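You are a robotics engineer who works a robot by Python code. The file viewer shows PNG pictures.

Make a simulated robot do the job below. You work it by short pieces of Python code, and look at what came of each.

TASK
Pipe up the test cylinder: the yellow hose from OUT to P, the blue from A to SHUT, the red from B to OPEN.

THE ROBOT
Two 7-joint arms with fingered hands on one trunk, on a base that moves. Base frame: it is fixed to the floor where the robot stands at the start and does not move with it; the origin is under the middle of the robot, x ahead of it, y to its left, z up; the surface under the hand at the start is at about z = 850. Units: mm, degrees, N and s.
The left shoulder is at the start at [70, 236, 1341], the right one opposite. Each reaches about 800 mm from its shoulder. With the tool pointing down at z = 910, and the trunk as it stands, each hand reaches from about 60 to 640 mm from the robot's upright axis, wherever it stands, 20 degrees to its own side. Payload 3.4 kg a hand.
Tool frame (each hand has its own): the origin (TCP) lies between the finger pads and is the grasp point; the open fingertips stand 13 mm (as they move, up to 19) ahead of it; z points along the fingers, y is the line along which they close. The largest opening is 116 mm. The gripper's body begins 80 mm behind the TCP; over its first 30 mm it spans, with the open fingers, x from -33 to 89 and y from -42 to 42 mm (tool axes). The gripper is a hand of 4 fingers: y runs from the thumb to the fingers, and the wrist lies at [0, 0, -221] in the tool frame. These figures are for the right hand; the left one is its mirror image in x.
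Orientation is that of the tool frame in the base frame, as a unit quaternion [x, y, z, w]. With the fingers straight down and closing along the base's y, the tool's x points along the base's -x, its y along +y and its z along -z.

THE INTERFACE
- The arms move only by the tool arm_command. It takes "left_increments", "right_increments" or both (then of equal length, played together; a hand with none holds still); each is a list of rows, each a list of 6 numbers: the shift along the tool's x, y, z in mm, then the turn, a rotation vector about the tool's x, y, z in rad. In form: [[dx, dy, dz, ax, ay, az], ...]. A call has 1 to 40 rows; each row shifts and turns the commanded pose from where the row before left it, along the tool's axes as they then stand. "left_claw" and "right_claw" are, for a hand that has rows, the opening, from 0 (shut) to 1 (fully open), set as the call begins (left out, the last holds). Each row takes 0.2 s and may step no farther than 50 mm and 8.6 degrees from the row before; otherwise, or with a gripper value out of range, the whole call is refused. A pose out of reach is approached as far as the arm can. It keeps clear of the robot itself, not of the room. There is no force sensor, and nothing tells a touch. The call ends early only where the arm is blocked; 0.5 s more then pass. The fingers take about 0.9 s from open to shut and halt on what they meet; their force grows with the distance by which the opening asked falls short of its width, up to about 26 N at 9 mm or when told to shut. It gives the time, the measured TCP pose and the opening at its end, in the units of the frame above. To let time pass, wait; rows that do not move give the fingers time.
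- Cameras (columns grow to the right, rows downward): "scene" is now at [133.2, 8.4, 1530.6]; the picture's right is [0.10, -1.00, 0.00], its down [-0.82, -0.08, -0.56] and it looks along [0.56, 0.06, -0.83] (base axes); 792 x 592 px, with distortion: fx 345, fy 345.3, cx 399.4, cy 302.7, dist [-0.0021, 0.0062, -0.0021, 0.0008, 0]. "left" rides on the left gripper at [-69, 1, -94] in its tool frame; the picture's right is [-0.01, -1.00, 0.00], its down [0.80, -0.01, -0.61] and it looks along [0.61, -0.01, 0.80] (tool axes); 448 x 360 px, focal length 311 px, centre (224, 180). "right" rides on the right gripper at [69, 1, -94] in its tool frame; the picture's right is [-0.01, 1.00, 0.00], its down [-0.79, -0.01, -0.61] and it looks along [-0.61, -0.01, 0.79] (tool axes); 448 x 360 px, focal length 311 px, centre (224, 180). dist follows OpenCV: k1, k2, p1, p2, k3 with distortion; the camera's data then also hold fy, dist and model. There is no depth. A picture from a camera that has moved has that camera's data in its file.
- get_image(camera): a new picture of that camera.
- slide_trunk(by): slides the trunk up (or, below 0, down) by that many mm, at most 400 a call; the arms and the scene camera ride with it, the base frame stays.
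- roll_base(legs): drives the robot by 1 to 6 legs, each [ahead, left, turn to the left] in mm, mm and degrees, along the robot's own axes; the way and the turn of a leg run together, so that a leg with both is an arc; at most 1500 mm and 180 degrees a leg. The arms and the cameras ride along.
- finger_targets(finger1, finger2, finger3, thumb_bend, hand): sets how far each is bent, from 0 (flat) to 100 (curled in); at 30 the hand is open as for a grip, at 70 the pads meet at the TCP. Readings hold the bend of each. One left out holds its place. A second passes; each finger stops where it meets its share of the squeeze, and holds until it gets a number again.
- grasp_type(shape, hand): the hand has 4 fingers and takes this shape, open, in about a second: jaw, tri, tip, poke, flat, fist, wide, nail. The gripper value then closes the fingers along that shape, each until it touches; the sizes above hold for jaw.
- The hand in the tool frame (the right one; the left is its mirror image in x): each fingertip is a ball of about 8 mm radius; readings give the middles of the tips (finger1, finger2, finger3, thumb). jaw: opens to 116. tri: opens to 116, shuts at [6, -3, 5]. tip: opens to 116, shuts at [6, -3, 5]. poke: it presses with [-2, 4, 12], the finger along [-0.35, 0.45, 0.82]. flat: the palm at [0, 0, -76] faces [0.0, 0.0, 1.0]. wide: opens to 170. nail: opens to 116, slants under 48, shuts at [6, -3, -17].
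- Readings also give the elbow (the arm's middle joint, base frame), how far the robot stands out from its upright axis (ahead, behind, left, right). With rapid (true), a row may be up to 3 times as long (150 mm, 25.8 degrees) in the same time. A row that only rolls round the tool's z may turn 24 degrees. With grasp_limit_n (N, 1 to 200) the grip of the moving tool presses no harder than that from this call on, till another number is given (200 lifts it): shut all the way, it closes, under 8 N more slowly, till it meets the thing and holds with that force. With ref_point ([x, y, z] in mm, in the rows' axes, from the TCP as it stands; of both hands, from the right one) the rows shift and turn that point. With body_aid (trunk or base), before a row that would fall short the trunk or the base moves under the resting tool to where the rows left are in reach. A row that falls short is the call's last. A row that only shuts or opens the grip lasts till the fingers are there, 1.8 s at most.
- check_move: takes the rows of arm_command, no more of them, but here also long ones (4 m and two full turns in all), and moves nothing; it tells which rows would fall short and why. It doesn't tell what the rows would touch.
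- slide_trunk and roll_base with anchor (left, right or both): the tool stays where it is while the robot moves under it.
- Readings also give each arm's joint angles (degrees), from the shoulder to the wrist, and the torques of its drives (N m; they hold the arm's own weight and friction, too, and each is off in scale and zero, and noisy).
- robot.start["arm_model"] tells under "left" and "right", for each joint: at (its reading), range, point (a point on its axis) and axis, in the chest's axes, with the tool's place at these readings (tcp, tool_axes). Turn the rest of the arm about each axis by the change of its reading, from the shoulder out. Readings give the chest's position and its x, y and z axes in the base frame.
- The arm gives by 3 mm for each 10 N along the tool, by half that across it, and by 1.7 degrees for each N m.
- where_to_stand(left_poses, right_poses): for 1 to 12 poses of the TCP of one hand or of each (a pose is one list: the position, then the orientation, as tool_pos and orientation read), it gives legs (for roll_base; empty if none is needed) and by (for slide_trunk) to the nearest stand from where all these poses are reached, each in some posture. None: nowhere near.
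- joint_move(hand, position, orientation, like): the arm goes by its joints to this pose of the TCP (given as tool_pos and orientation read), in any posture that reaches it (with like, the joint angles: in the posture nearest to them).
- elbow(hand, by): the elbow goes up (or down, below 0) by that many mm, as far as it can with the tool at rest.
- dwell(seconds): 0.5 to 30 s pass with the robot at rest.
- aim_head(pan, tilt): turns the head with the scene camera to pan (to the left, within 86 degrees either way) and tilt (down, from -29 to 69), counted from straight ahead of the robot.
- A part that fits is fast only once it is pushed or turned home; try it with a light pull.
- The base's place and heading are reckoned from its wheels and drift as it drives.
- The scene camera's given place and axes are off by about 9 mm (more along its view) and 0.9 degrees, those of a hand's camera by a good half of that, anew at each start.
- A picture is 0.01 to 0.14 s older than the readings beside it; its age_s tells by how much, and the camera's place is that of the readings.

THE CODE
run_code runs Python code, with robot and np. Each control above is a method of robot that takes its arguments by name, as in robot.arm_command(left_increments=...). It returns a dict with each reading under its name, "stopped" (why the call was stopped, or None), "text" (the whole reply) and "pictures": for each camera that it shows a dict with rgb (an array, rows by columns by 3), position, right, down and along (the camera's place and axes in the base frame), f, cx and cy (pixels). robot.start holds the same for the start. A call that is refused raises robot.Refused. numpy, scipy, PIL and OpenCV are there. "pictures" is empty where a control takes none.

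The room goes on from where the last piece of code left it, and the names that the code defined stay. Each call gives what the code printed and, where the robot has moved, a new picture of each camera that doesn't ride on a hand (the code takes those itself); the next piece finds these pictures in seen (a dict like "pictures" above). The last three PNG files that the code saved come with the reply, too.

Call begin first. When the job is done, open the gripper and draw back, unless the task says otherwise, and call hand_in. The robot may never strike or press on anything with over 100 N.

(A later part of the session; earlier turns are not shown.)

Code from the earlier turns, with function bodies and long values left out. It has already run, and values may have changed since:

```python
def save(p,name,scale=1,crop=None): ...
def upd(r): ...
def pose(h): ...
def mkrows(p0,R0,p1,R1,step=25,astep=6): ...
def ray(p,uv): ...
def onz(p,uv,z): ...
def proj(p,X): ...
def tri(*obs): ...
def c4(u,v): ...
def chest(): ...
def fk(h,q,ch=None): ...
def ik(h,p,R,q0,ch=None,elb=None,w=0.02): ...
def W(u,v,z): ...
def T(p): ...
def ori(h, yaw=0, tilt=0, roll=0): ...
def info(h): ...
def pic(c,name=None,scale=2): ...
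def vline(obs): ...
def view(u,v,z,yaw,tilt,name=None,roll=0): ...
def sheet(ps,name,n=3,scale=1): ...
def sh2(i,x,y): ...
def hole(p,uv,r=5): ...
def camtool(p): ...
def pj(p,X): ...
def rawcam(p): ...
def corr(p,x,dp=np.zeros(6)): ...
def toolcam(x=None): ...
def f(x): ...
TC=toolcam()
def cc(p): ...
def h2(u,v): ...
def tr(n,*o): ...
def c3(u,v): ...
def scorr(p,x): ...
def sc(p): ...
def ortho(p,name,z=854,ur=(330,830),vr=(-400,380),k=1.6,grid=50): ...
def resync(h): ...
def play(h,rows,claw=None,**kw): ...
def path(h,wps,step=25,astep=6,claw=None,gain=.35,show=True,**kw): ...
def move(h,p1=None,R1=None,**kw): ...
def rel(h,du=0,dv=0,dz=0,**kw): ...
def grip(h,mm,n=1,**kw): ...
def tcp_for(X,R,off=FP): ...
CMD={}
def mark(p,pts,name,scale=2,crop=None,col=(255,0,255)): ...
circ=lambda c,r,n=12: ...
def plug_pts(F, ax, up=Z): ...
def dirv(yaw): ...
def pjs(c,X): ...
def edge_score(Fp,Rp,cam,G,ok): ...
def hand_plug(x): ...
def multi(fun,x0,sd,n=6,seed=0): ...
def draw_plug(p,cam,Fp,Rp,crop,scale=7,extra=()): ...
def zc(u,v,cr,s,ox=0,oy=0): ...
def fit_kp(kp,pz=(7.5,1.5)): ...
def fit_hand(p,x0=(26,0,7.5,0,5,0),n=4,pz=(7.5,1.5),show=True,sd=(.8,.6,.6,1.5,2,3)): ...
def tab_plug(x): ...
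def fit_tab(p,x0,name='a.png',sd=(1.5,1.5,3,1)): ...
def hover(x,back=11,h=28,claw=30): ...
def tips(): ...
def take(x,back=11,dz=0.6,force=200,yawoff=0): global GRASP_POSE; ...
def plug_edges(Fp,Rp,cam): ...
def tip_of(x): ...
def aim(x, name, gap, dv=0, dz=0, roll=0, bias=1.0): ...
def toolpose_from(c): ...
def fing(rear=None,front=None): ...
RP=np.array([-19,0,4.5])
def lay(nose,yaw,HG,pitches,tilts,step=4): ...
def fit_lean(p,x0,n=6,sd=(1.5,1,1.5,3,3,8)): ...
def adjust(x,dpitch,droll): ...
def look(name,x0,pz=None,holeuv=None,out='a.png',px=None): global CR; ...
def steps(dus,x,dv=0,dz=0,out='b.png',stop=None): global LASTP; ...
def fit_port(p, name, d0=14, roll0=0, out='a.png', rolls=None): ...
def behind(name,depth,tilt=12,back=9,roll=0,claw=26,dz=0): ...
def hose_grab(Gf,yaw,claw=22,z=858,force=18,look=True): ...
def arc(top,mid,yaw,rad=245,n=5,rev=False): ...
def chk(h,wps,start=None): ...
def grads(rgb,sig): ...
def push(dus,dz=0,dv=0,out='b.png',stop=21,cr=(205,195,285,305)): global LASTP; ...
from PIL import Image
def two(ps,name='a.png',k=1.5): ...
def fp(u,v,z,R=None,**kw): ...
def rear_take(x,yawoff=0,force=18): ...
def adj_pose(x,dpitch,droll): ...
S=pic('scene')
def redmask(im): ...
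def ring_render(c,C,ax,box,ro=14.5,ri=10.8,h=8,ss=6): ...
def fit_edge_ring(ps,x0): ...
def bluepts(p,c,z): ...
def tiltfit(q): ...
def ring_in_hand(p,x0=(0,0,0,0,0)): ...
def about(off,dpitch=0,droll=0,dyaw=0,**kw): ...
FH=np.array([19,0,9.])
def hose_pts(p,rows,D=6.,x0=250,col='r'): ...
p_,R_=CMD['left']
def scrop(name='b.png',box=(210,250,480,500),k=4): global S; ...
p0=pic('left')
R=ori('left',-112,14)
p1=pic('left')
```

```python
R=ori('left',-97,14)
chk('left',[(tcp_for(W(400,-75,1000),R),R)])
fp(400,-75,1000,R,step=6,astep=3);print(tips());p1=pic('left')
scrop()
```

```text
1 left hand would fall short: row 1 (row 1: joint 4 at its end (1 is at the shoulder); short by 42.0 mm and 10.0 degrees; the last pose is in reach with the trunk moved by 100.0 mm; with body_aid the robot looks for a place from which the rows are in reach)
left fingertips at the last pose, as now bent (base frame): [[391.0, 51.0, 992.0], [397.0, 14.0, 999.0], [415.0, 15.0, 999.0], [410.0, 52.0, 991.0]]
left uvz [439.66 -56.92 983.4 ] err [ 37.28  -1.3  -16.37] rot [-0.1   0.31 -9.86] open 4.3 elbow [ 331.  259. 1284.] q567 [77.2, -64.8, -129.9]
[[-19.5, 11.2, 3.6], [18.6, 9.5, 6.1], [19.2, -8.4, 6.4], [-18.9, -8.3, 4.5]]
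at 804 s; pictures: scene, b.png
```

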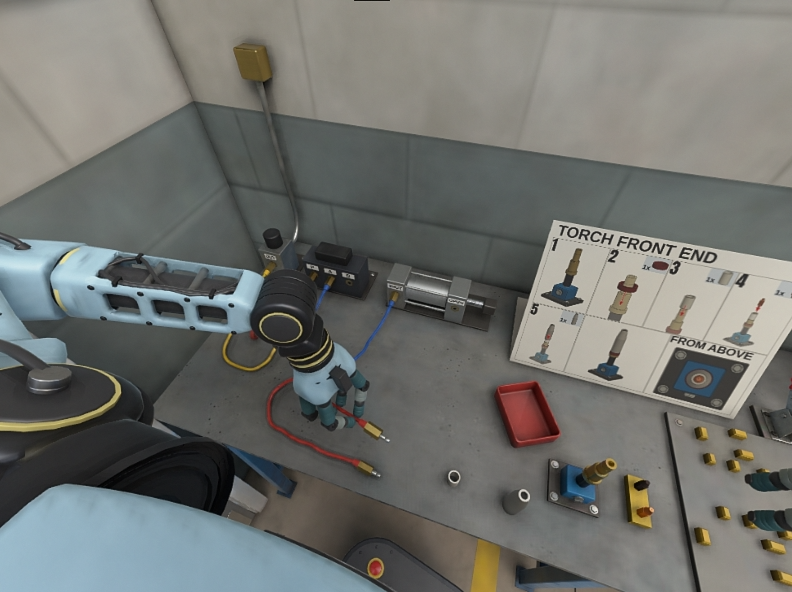

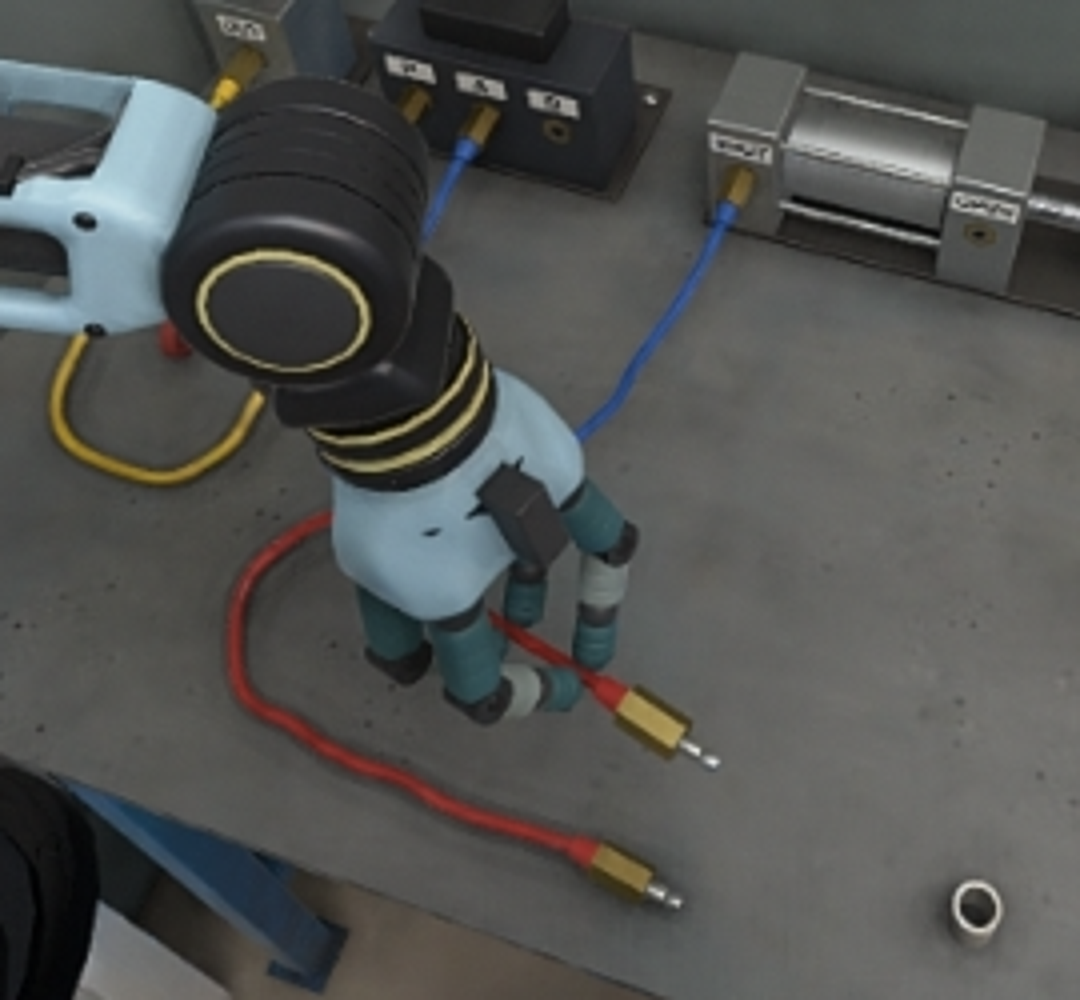

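```python
resync('left')
R=ori('left',-70,12)
chk('left',[(tcp_for(W(480,-95,985),R),R)])
fp(480,-95,985,R,step=6,astep=3);print(tips());p1=pic('left')
scrop();two([p1],k=2)
```

```text
1 every row is in reach
left fingertips at the last pose, as now bent (base frame): [[459.0, 36.0, 979.0], [481.0, 5.0, 984.0], [496.0, 15.0, 984.0], [475.0, 46.0, 978.0]]
left uvz [472.96 -78.5  986.  ] err [-0.37 -1.84  0.55] rot [ 0.16 -0.17  0.24] open 4.3 elbow [ 356.  250. 1260.] q567 [64.8, -69.3, -83.6]
[[-19.5, 11.2, 3.6], [18.6, 9.5, 6.1], [19.2, -8.4, 6.4], [-18.9, -8.3, 4.5]]
at 807 s; pictures: scene, b.png, a.png
```

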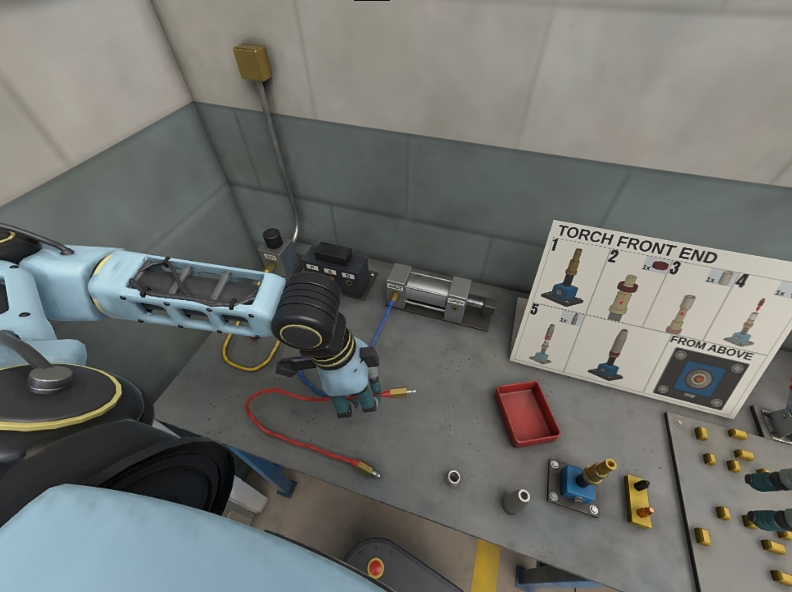

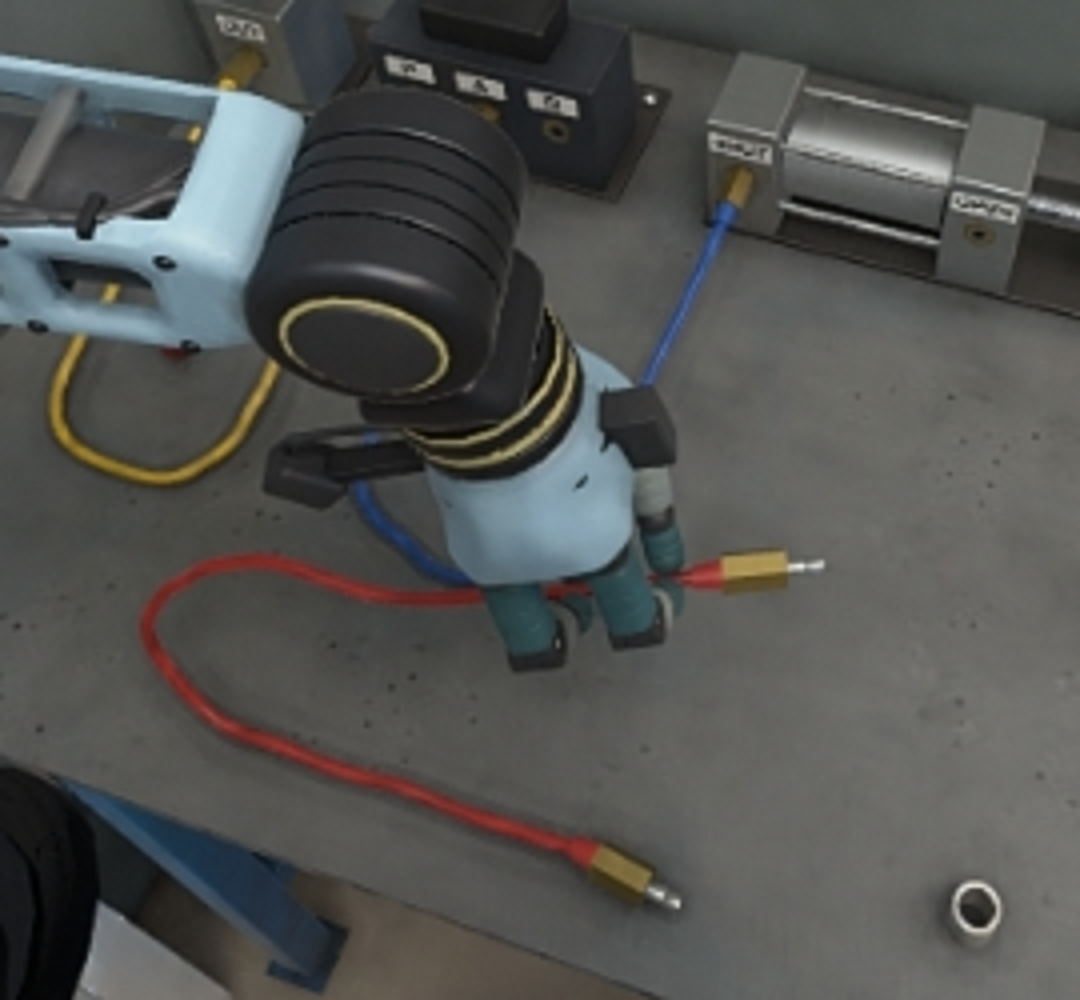

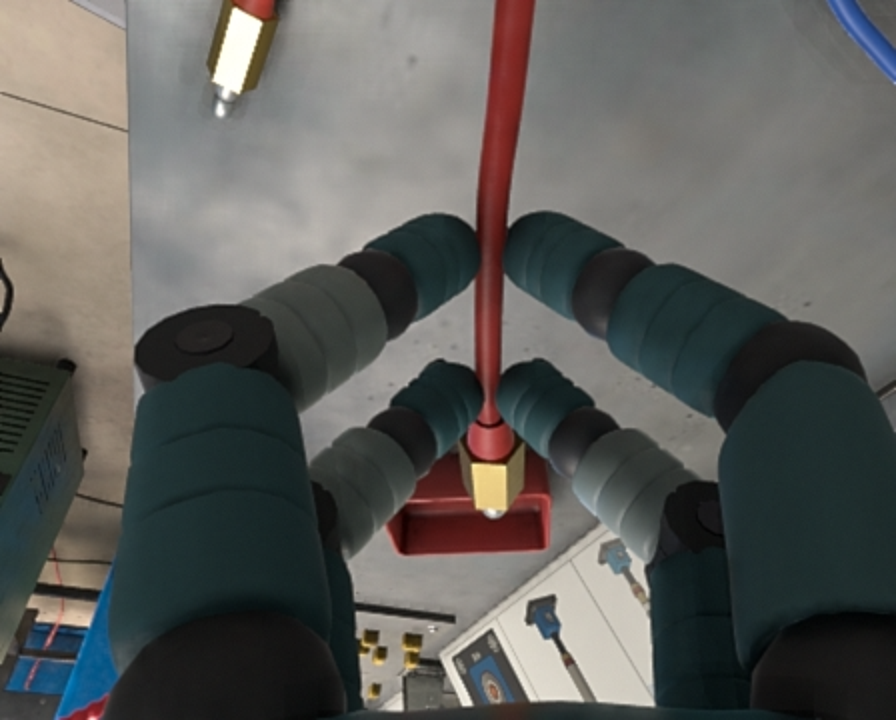

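```python
wps=[(tcp_for(W(555,-45,980),ori('left',-42,14)),ori('left',-42,14)),(tcp_for(W(605,25,965),ori('left',-18,15)),ori('left',-18,15))]
path('left',wps,step=7,astep=3,gain=0);print(tips());scrop('c.png')
R=ori('left',-4,15);fp(640,68,935,R,step=7,astep=3,gain=.35);p=pic('left');print(tips())
xh=fit_hand(p,(38.5,.8,10.5,0,15,1),pz=(10.5,1.5),n=8,sd=(1.5,.6,1.5,1.5,4,6))
F_,Rp_=hand_plug(xh);save(draw_plug(p,TC,F_,Rp_,(190,170,300,300),7),'b.png');two([p],k=2)
```

```text
left uvz [585.33  29.73 964.7 ] err [-1.11 -1.3   0.27] rot [0.15 0.13 0.23] open 4.3 elbow [ 333.  259. 1284.] q567 [63.8, -59.8, -51.1]
[[-19.5, 11.2, 3.6], [18.6, 9.5, 6.1], [19.2, -8.4, 6.4], [-19.2, -7.6, 4.1]]
left uvz [619.76  66.51 933.1 ] err [-0.77 -2.85 -1.33] rot [0.   0.02 0.21] open 4.3 elbow [ 347.  254. 1268.] q567 [62.0, -58.0, -42.8]
[[-19.5, 11.2, 3.6], [18.6, 9.5, 6.1], [19.2, -8.4, 6.4], [-19.2, -7.6, 4.1]]
-197.2 [ 35.88   0.04  12.67   1.81  18.55 -19.81] tip [75.68 -1.21 26.03]
-197.2 [ 35.6    0.08  12.43   1.84  18.6  -19.88] tip [75.39 -1.2  25.82]
at 815 s; pictures: scene, c.png, b.png, a.png
```

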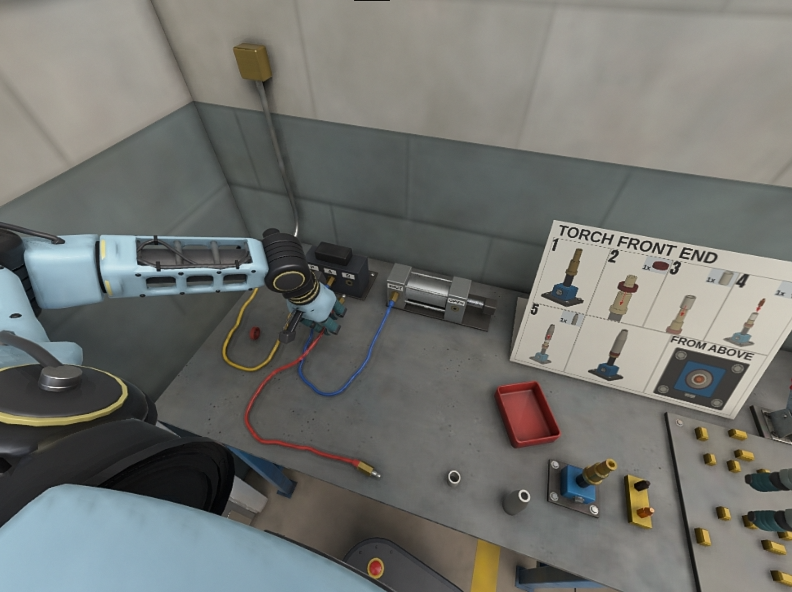

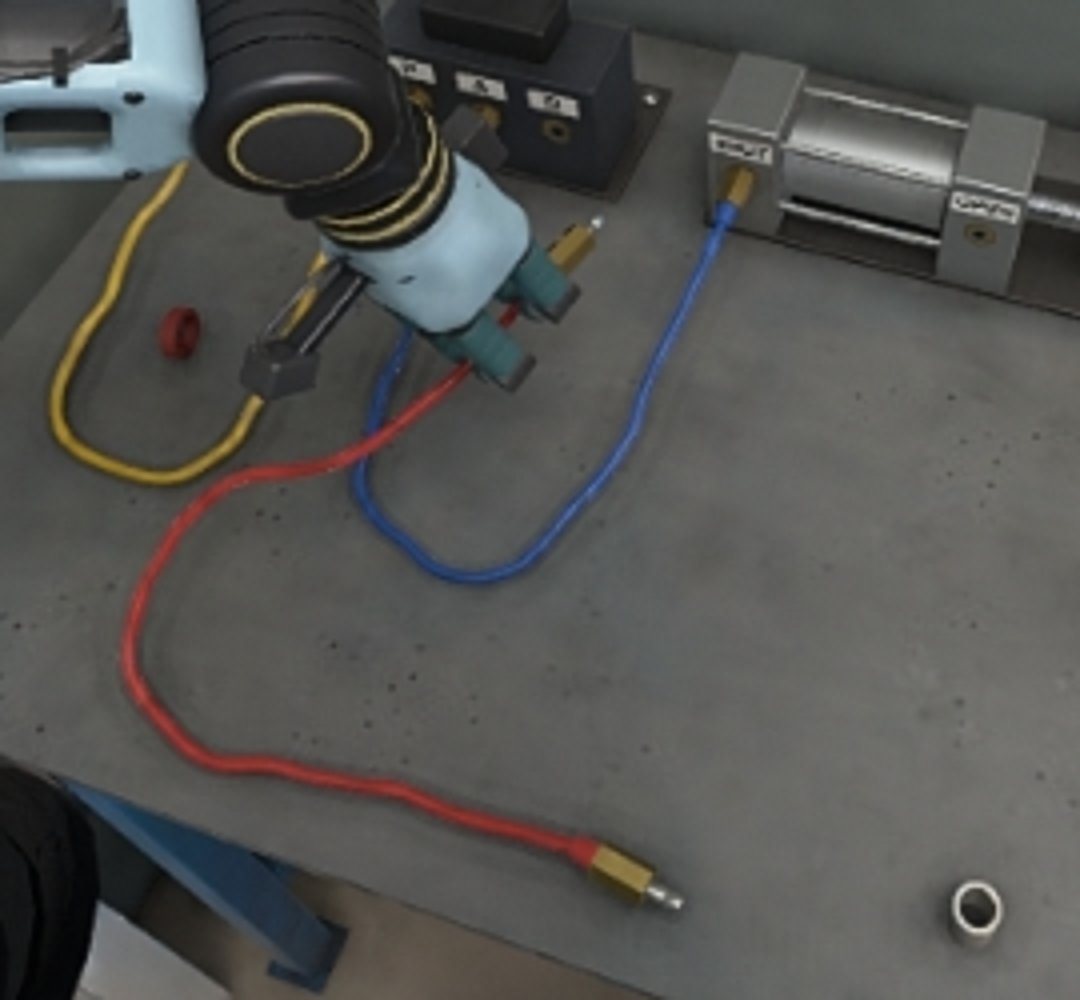

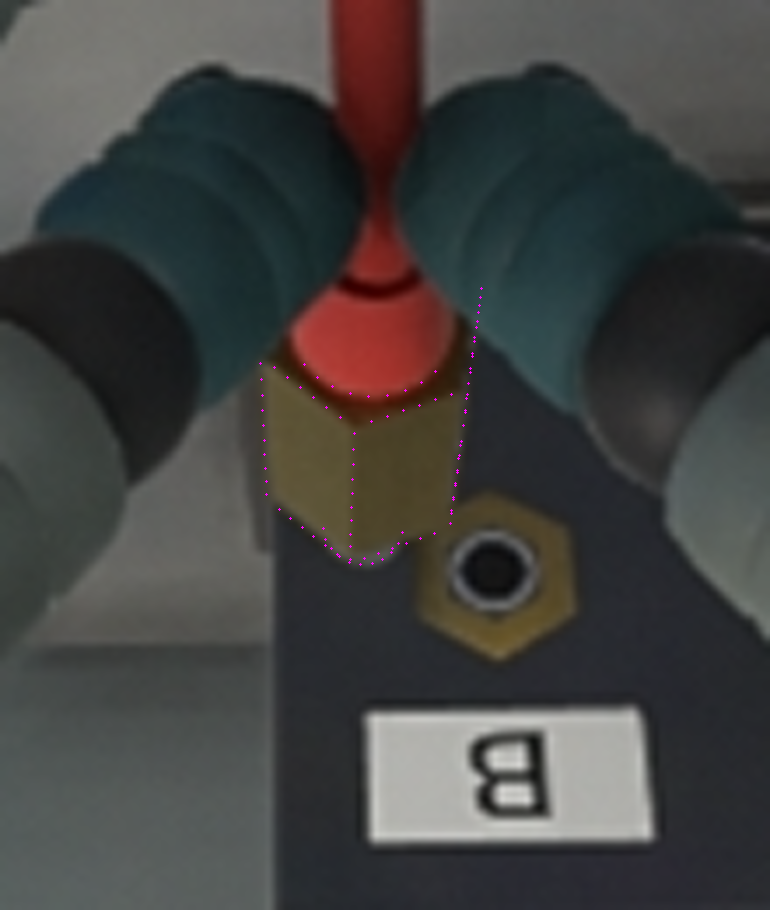

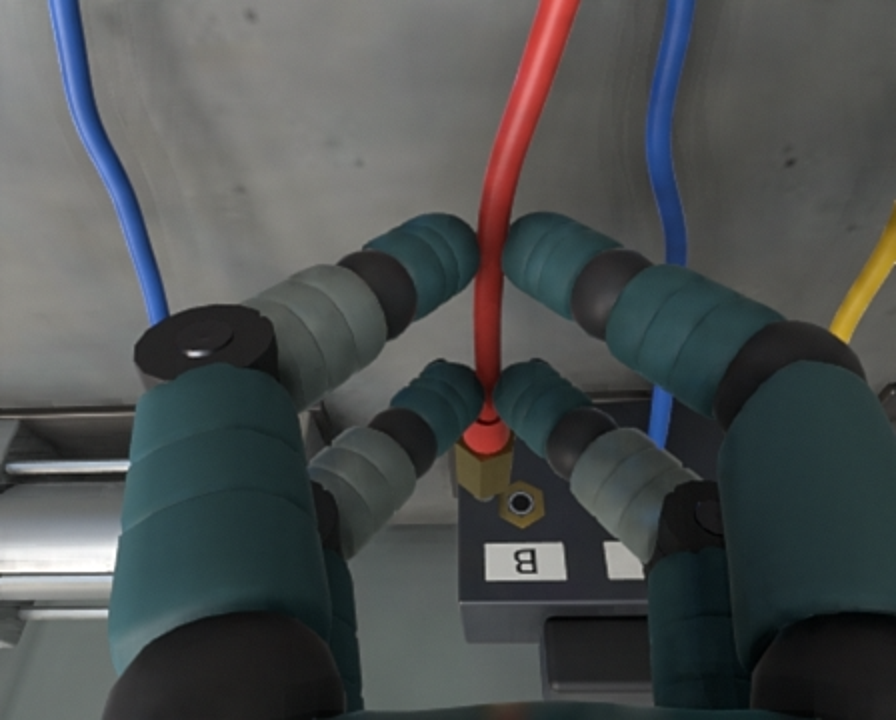

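```python
R=ori('left',-8,6);fp(650,41,890,R,step=6,astep=3,gain=.35)
R=ori('left',-8,0);fp(650,41,868,R,step=4,astep=2)
fp(650,41,859,R,step=2);p0=pic('left')
fing(None,63);p1=pic('left')
xh=fit_hand(p1,(36,0,7,0,0,-20),pz=(7,1.),n=8,sd=(1.5,1,1,2.5,3,10))
Image.fromarray(np.hstack([np.array(Image.fromarray(q['rgb'][60:320,190:310]).resize((420,910),Image.BICUBIC)) for q in(p0,p1)])).save('a.png')
```

```text
left uvz [629.54  43.73 892.3 ] err [-1.28  0.04 -0.19] rot [ 0.09 -0.1  -0.1 ] open 4.3 elbow [ 386.  225. 1227.] q567 [66.3, -64.4, -52.2]
left uvz [631.19  43.78 873.4 ] err [0.   0.13 0.9 ] rot [-0.02 -0.11  0.01] open 4.3 elbow [ 403.  207. 1215.] q567 [71.7, -67.8, -56.7]
left uvz [628.7   44.13 865.  ] err [-2.48  0.48  1.5 ] rot [-0.04 -0.23  0.01] open 4.3 elbow [ 403.  207. 1216.] q567 [71.2, -66.6, -56.9]
bend [68.0, 63.0, 63.0, 69.0] [[-19.5, 11.2, 3.6], [19.2, 18.2, 5.3], [19.4, -19.1, 5.2], [-19.2, -7.6, 4.1]]
-190.4 [40.77  1.83  7.2   6.63 -0.43  0.47] tip [82.49 -3.02  6.88]
-189.6 [39.49  1.95  6.11  6.66 -0.02  0.17] tip [81.2  -2.92  6.09]
at 821 s; pictures: scene, a.png
```

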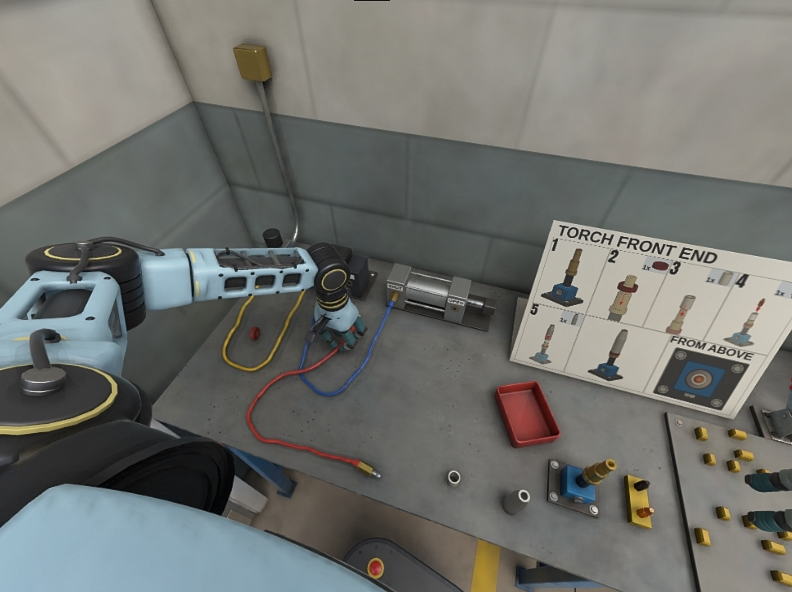

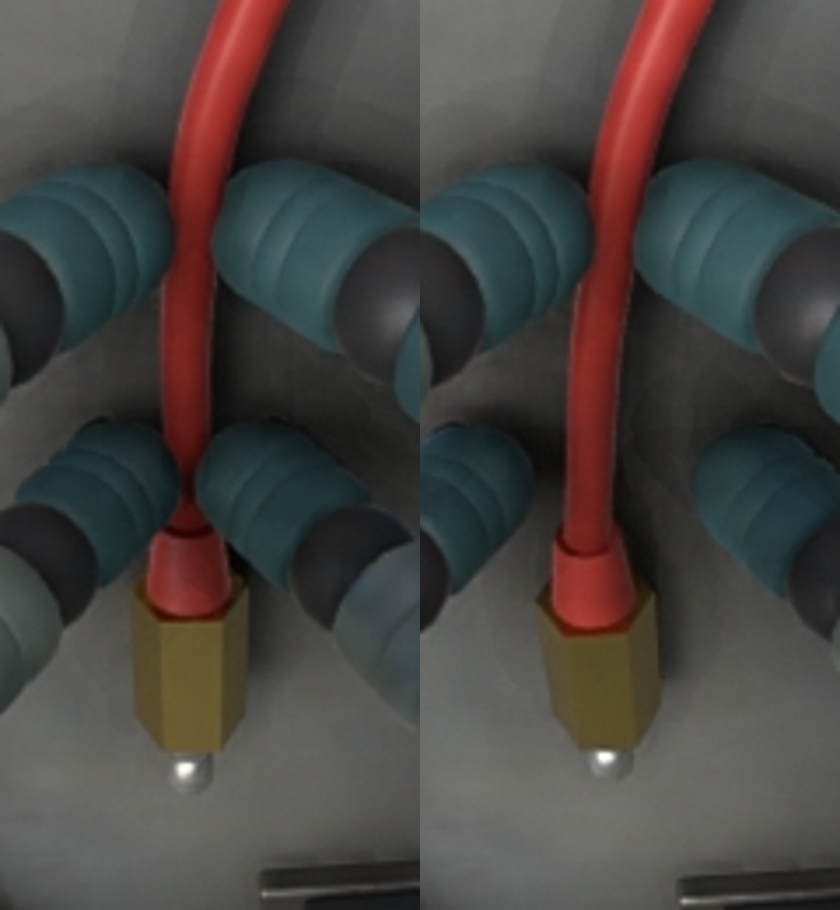

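```python
fing(None,82);fing(None,82)
rel('left',dz=20,step=4);p0=pic('left');print(tips())
R=ori('left',-3,6);fp(645,70,912,R,step=6,astep=3,gain=.35);p=pic('left');print(tips())
xh=fit_hand(p,(39,.5,8,0,5,0),pz=(8,1.5),n=8,sd=(1.5,.6,1.5,2.5,4,10))
F_,Rp_=hand_plug(xh);save(draw_plug(p,TC,F_,Rp_,(190,170,300,300),7),'b.png');two([p0,p])
```

```text
bend [68.0, 71.0, 67.0, 69.0] [[-19.5, 11.2, 3.6], [17.9, 6.7, 2.2], [18.7, -12.2, 3.6], [-19.2, -7.6, 4.1]]
bend [68.0, 71.0, 68.0, 69.0] [[-19.5, 11.2, 3.6], [17.9, 6.7, 2.2], [18.7, -12.2, 3.6], [-19.2, -7.6, 4.1]]
left uvz [631.39  44.24 884.  ] err [0.21 0.6  0.5 ] rot [-0.04 -0.23  0.01] open 4.3 elbow [ 398.  211. 1221.] q567 [72.1, -69.1, -56.5]
[[-19.5, 11.2, 3.6], [17.9, 6.7, 2.2], [18.7, -12.2, 3.6], [-19.2, -7.6, 4.1]]
left uvz [624.56  70.56 914.4 ] err [-1.1  -0.45 -0.09] rot [-0.05  0.02  0.18] open 4.3 elbow [ 369.  238. 1249.] q567 [70.6, -64.8, -50.0]
[[-19.5, 11.2, 3.6], [17.9, 6.7, 2.2], [18.7, -12.2, 3.6], [-19.2, -7.6, 4.1]]
-120.6 [ 37.44   1.67   8.04 -16.67  39.29  46.15] tip [68.58 11.   34.63]
-89.7 [ 40.18   1.29   9.15 -15.92  11.42  19.99] tip [79.77 12.58 17.47]
at 826 s; pictures: scene, b.png, a.png
```

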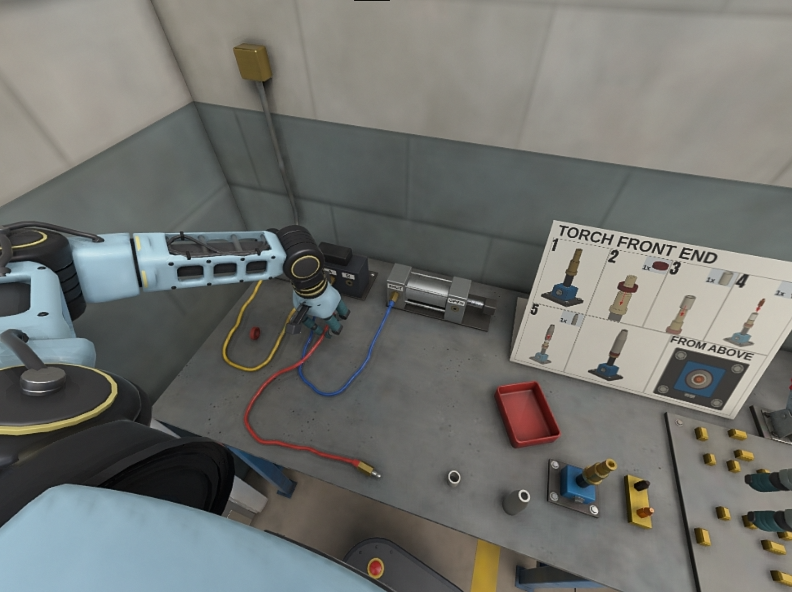

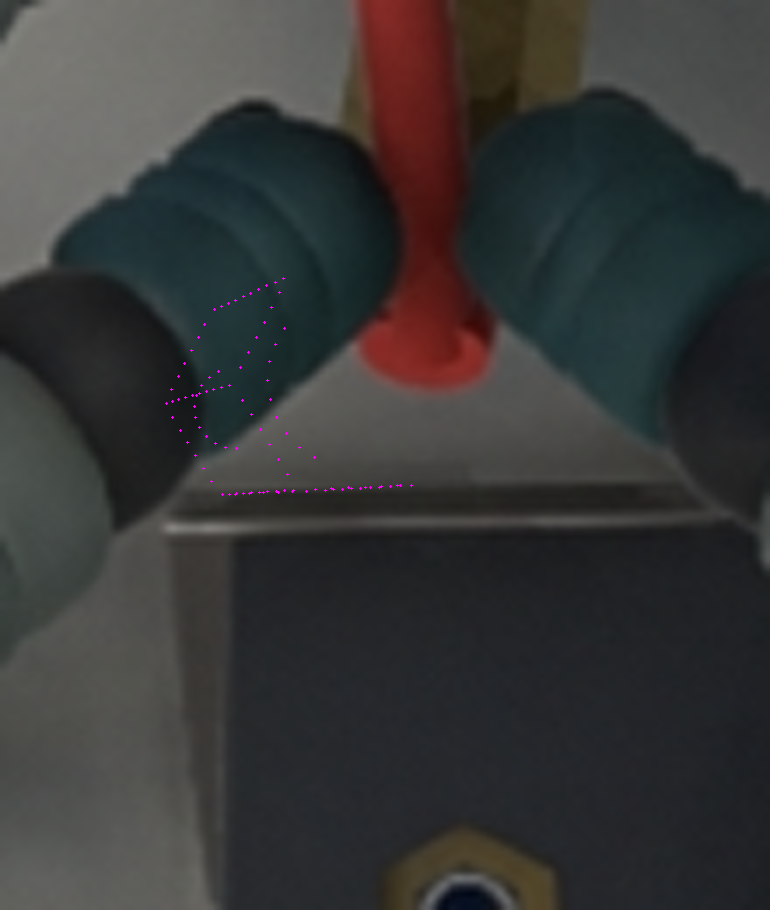

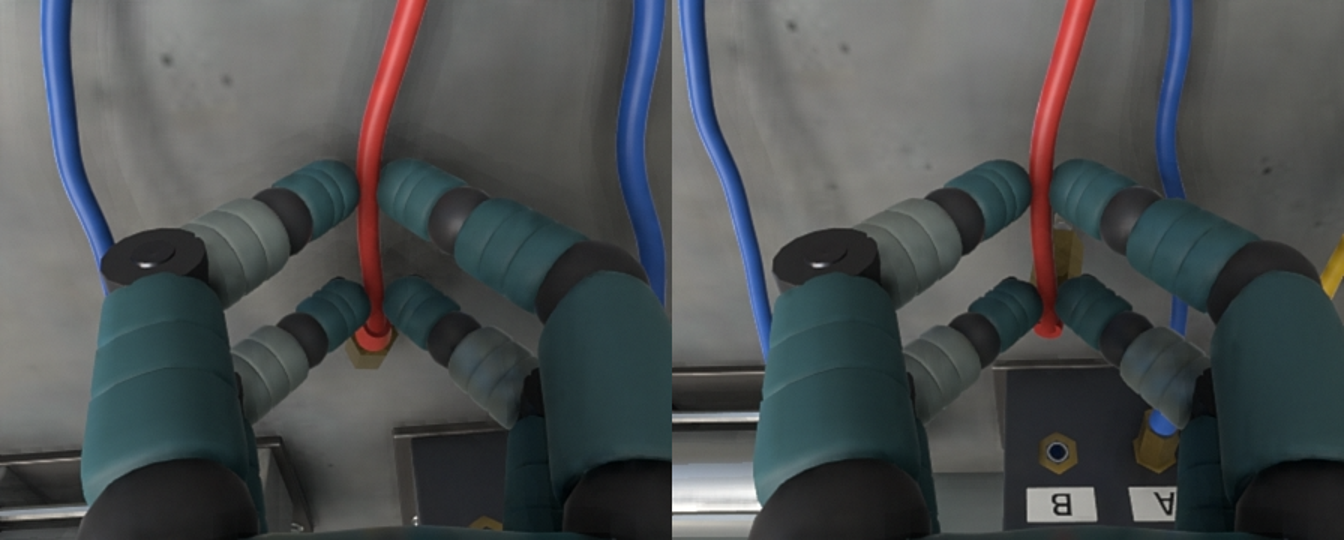

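```python
yw=-20;R=ori('left',yw,2);dd=np.array([np.cos(np.radians(yw)),np.sin(np.radians(yw))]);G0=np.array([634,44.])
fp(*(G0+30*dd),928,R,step=5,astep=3)
fp(*(G0+52*dd),925,R,step=3);robot.dwell(seconds=.6);ps=[pic('left')]
wps=[(tcp_for(W(*(G0+s*dd),z),R),R) for s,z in [(52,912),(46,905),(33,897)]]
path('left',wps,step=3,gain=0);ps.append(pic('left'))
wps=[(tcp_for(W(*(G0+s*dd),z),R),R) for s,z in [(17,886),(6,874),(0,863),(0,860)]]
path('left',wps,step=4,gain=0);ps.append(pic('left'));two(ps,k=1.1);scrop()
```

```text
left uvz [643.31  39.33 932.8 ] err [-0.89 -0.96  0.97] rot [-0.16  0.22  0.08] open 4.3 elbow [ 398.  219. 1236.] q567 [74.2, -74.1, -68.0]
left uvz [662.61  33.08 928.8 ] err [-2.26  0.31 -0.03] rot [-0.16  0.22  0.08] open 4.3 elbow [ 411.  202. 1228.] q567 [74.0, -75.1, -69.8]
left uvz [646.28  39.79 901.1 ] err [-0.74  0.53  0.27] rot [-0.12 -0.04  0.08] open 4.3 elbow [ 404.  208. 1224.] q567 [72.3, -70.5, -69.0]
left uvz [614.59  50.66 864.2 ] err [-1.42  0.11  0.37] rot [-0.13  0.33  0.19] open 4.3 elbow [ 385.  220. 1219.] q567 [69.6, -64.0, -67.1]
at 842 s; pictures: scene, a.png, b.png
```

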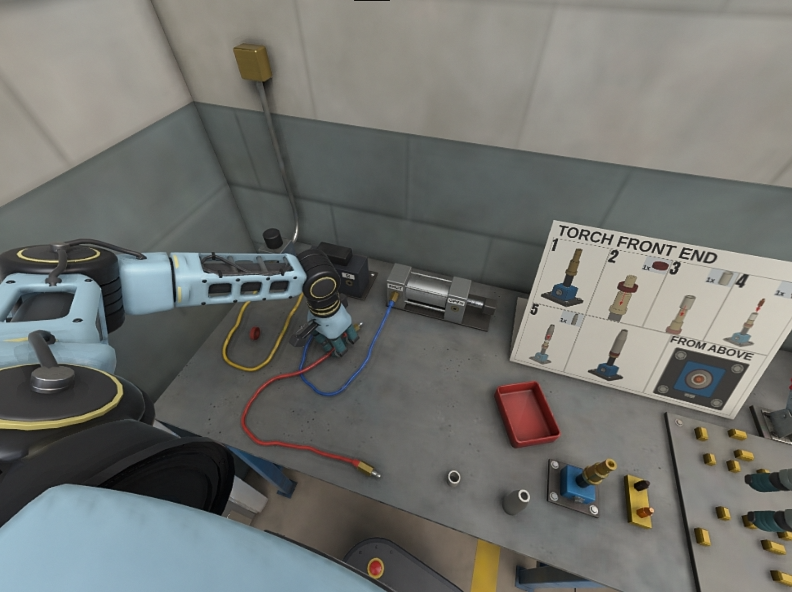

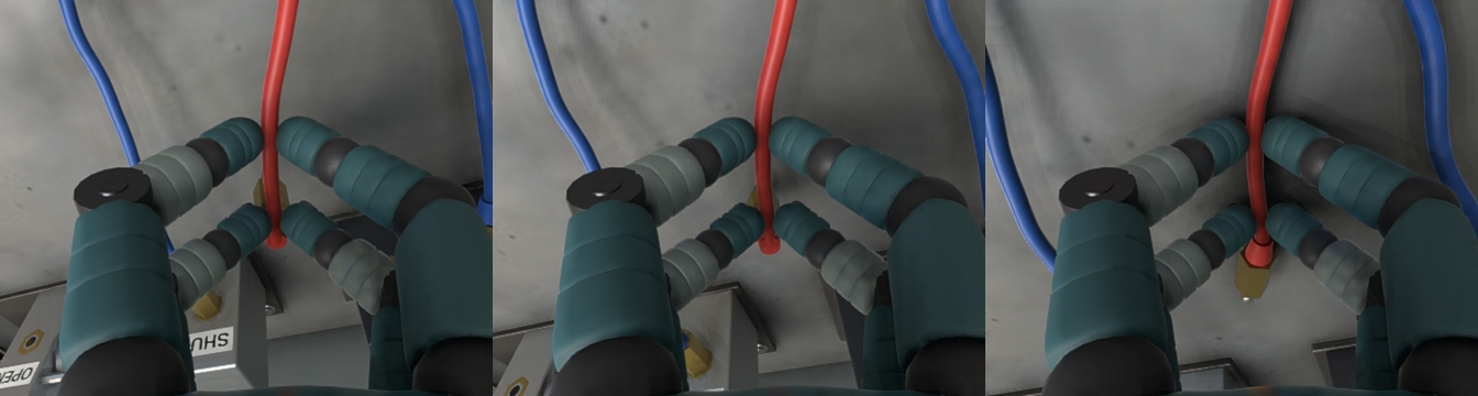

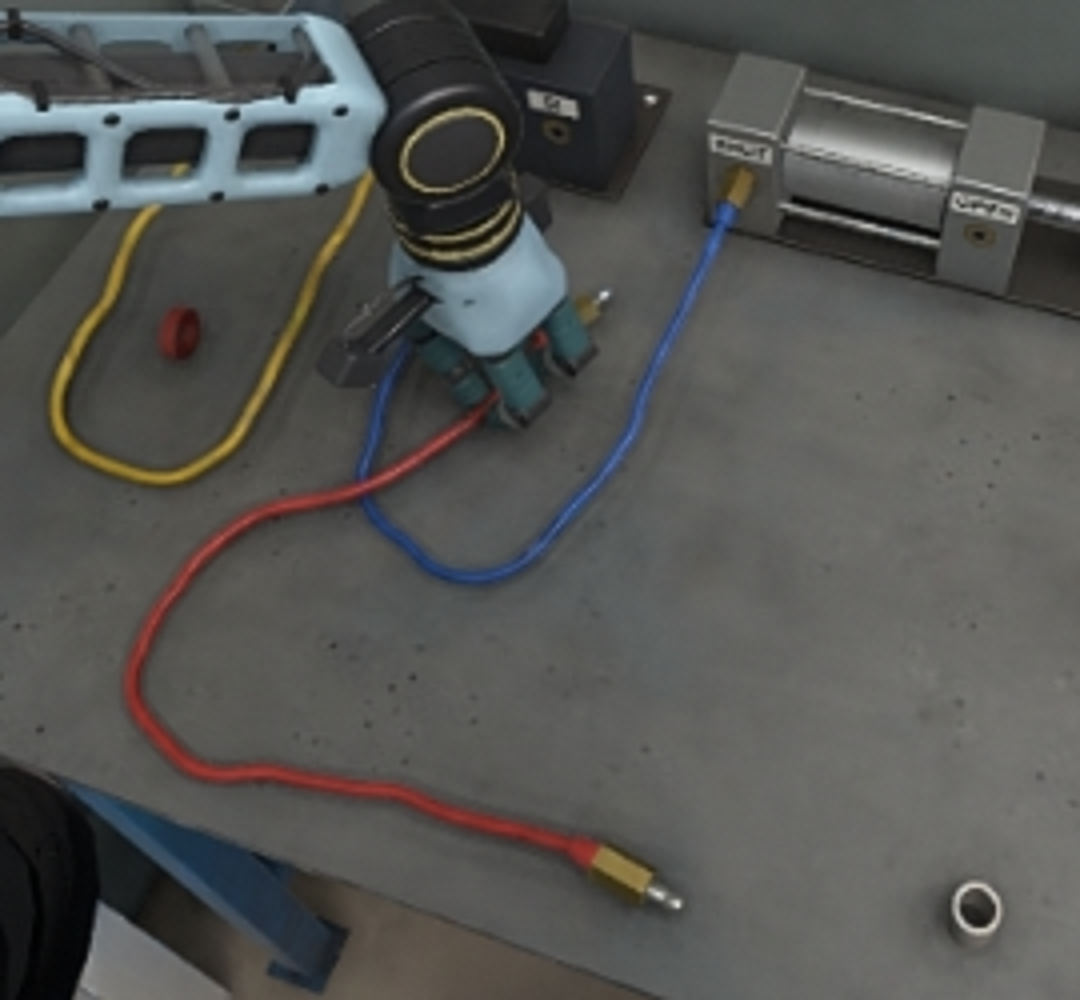

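```python
grip('left',12,n=1,grasp_limit_n=5);p0=pic('left')
grip('left',28);p1=pic('left');two([p0,p1])
ortho(cc(p1),'c.png',z=857,ur=(570,720),vr=(-45,105),k=5,grid=20)
```

```text
open 13.4 [[-18.8, 8.2, 2.4], [18.3, 10.4, 3.1], [18.9, -8.5, 3.6], [-18.9, -13.2, 2.9]]
open 30.7 [[-18.5, 22.0, 5.3], [17.9, 21.7, 4.9], [19.8, -21.9, 3.8], [-19.4, -23.7, 4.5]]
at 844 s; pictures: scene, a.png, c.png
```

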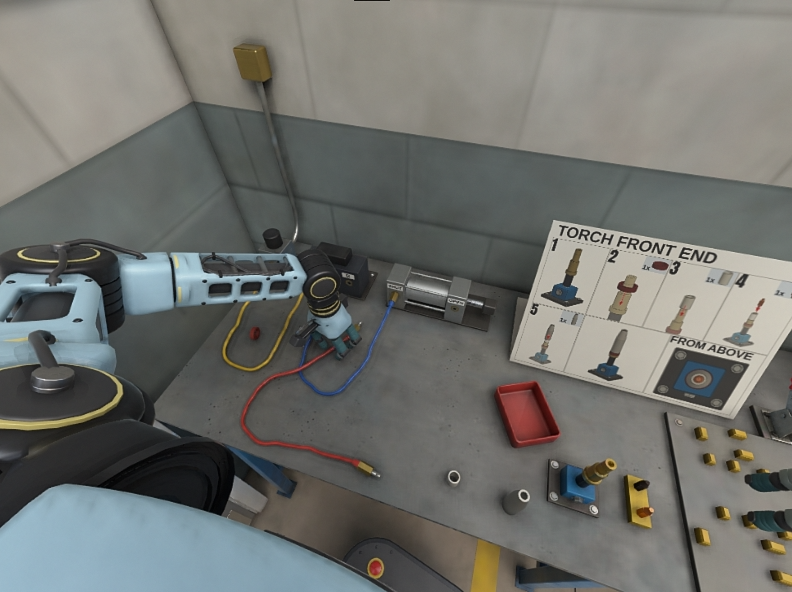

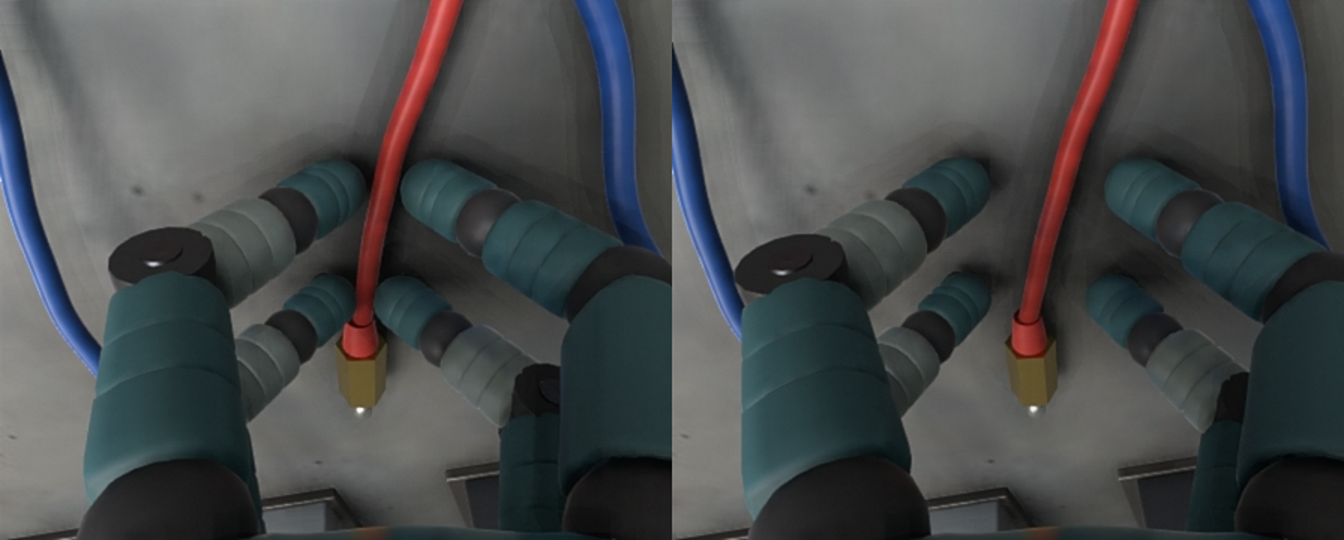

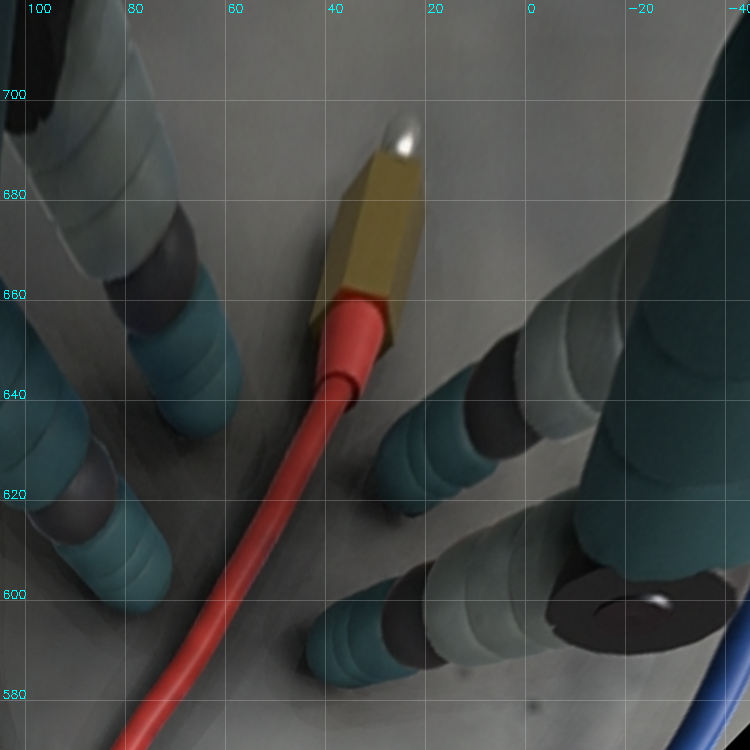

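```python
rel('left',dz=26,step=5,show=False)
p=hover((653,34.5,-20),back=3,h=30)
x=fit_tab(p,(653,34.5,-13),'b.png',sd=(2,2,3,1))
ortho(cc(p),'c.png',z=856,ur=(570,720),vr=(-45,105),k=5,grid=20)
```

```text
left uvz [629.4   41.72 891.1 ] err [-2.93 -0.31 -0.9 ] rot [-0.06 -0.22  0.2 ] open 29.5 elbow [ 399.  213. 1222.] q567 [72.1, -70.0, -67.8]
-191.9 [650.69  34.57 -13.71  -0.12]
-191.9 [650.69  34.57 -13.72  -0.12]
at 847 s; pictures: scene, b.png, c.png
```

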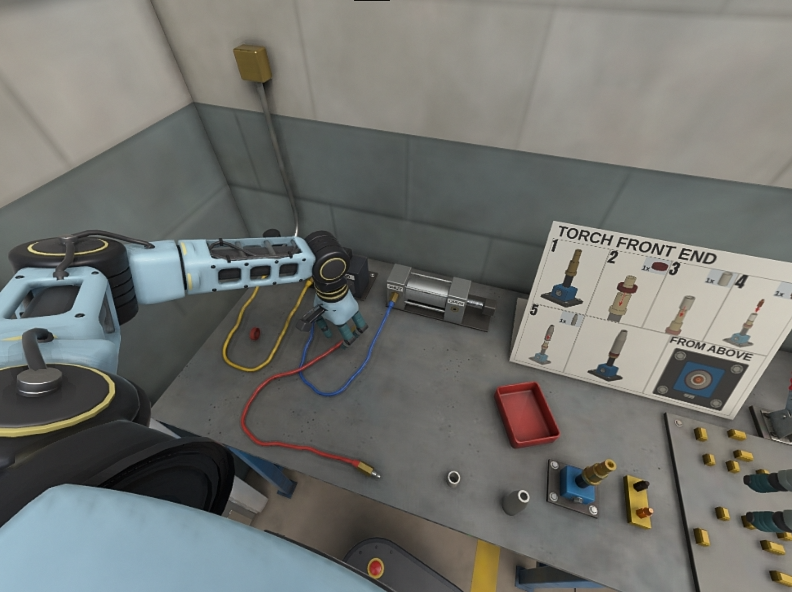

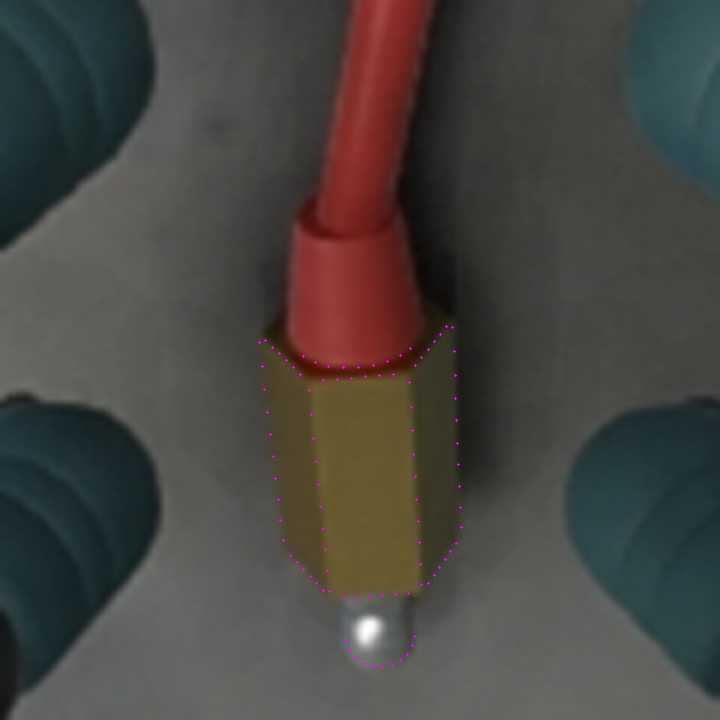

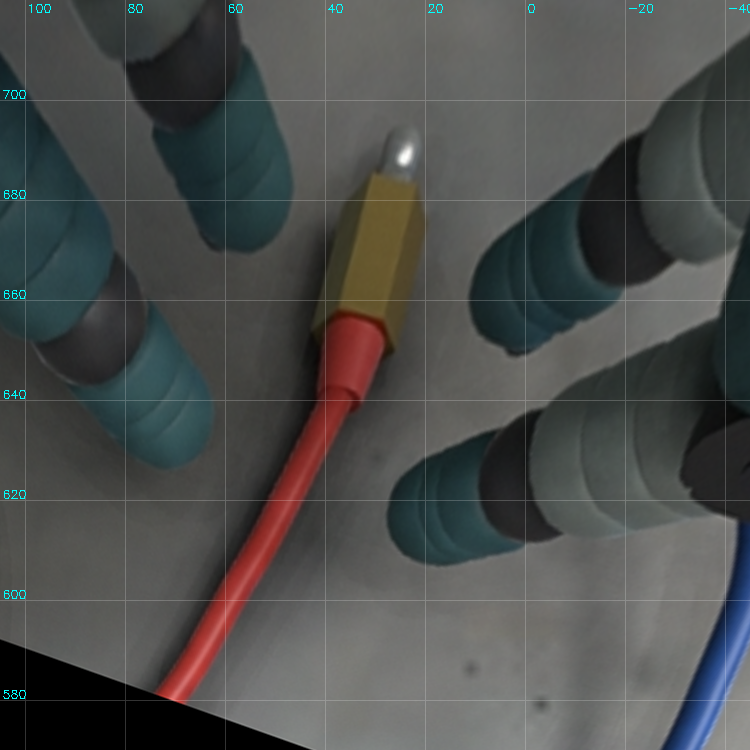

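```python
ps=rear_take(x,-8);two(ps,k=1.1)
HG=np.array([1,1.,8.]);nose=np.array([686,28.])
lay(nose,-18,HG,[15],[-10]);p0=pic('left')
lay(np.array([676,33.]),-14,HG,[24],[-21])
lay(np.array([664,37.]),-14,HG,[32],[-30]);p=pic('left')
xl=fit_lean(p,(11,1.,8,0,0,0))
F_,Rp_=hand_plug(xl);save(draw_plug(p,TC,F_,Rp_,(190,130,300,260),7),'b.png');two([p0,p],'c.png');print(tips())
```

```text
left uvz [638.7   36.57 863.4 ] err [-1.27 -0.77  0.47] rot [-0.09  0.23 -0.04] open 25.8 elbow [ 406.  197. 1209.] q567 [70.7, -66.8, -71.2]
open 7.9 [[-19.3, 11.5, 5.0], [18.8, 15.8, 4.4], [18.5, -15.0, 5.2], [-18.7, -11.1, 4.5]]
open 1.2 [[-19.0, 10.1, 6.2], [18.6, 12.6, 4.5], [18.7, -11.8, 4.5], [-19.1, -8.8, 6.4]]
bend [68.0, 59.0, 59.0, 70.0] [[-19.4, 11.3, 5.8], [19.6, 23.9, 4.5], [19.5, -24.1, 4.1], [-19.1, -8.8, 6.4]]
bend [68.0, 58.0, 58.0, 70.0] [[-19.4, 11.3, 5.8], [18.7, 25.8, 4.2], [19.6, -25.8, 3.7], [-19.2, -9.1, 6.5]]
left uvz [640.18  37.26 871.9 ] err [ 0.21 -0.08  0.97] rot [ 0.03  0.2  -0.16] open 5.8 elbow [ 405.  203. 1214.] q567 [70.9, -67.6, -71.0]
[[-19.4, 11.3, 5.8], [19.2, 27.1, 4.2], [19.6, -25.8, 3.7], [-19.2, -9.1, 6.5]]
left uvz [642.87  42.4  875.1 ] err [ 0.73 -0.9   1.  ] rot [-0.11  0.14 -0.21] open 5.8 elbow [ 430.  171. 1206.] q567 [75.7, -80.0, -73.5]
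left uvz [634.51  43.96 879.5 ] err [-0.62 -0.26 -1.55] rot [0.02 0.2  0.03] open 5.8 elbow [ 453.  142. 1196.] q567 [79.3, -91.0, -74.8]
left uvz [627.89  47.38 886.9 ] err [0.52 0.22 0.27] rot [ 0.25 -0.04  0.17] open 5.8 elbow [ 464.  119. 1190.] q567 [80.5, -99.1, -79.3]
-194.6 [ 10.92   6.46   8.8  -10.31   1.48  21.85] nose z 853.7 hinge [1.09 4.67 8.54] axis at x=19 [19.    7.93  9.01] from F 17.8
-194.3 [ 10.44   6.45   8.26 -10.27   1.85  21.97] nose z 854.2 hinge [0.6  4.67 7.93] axis at x=19 [19.    8.    8.54] from F 17.3
-151.4 [ 10.87   5.54   8.24 -11.64   1.97  -9.69] nose z 854.0 hinge [1.08 3.52 7.9 ] axis at x=19 [19.    7.22  8.53] from F 17.7
[[-19.4, 11.3, 5.8], [19.2, 27.1, 4.2], [19.6, -25.8, 3.7], [-19.2, -9.1, 6.5]]
at 859 s; pictures: scene, a.png, b.png, c.png
```

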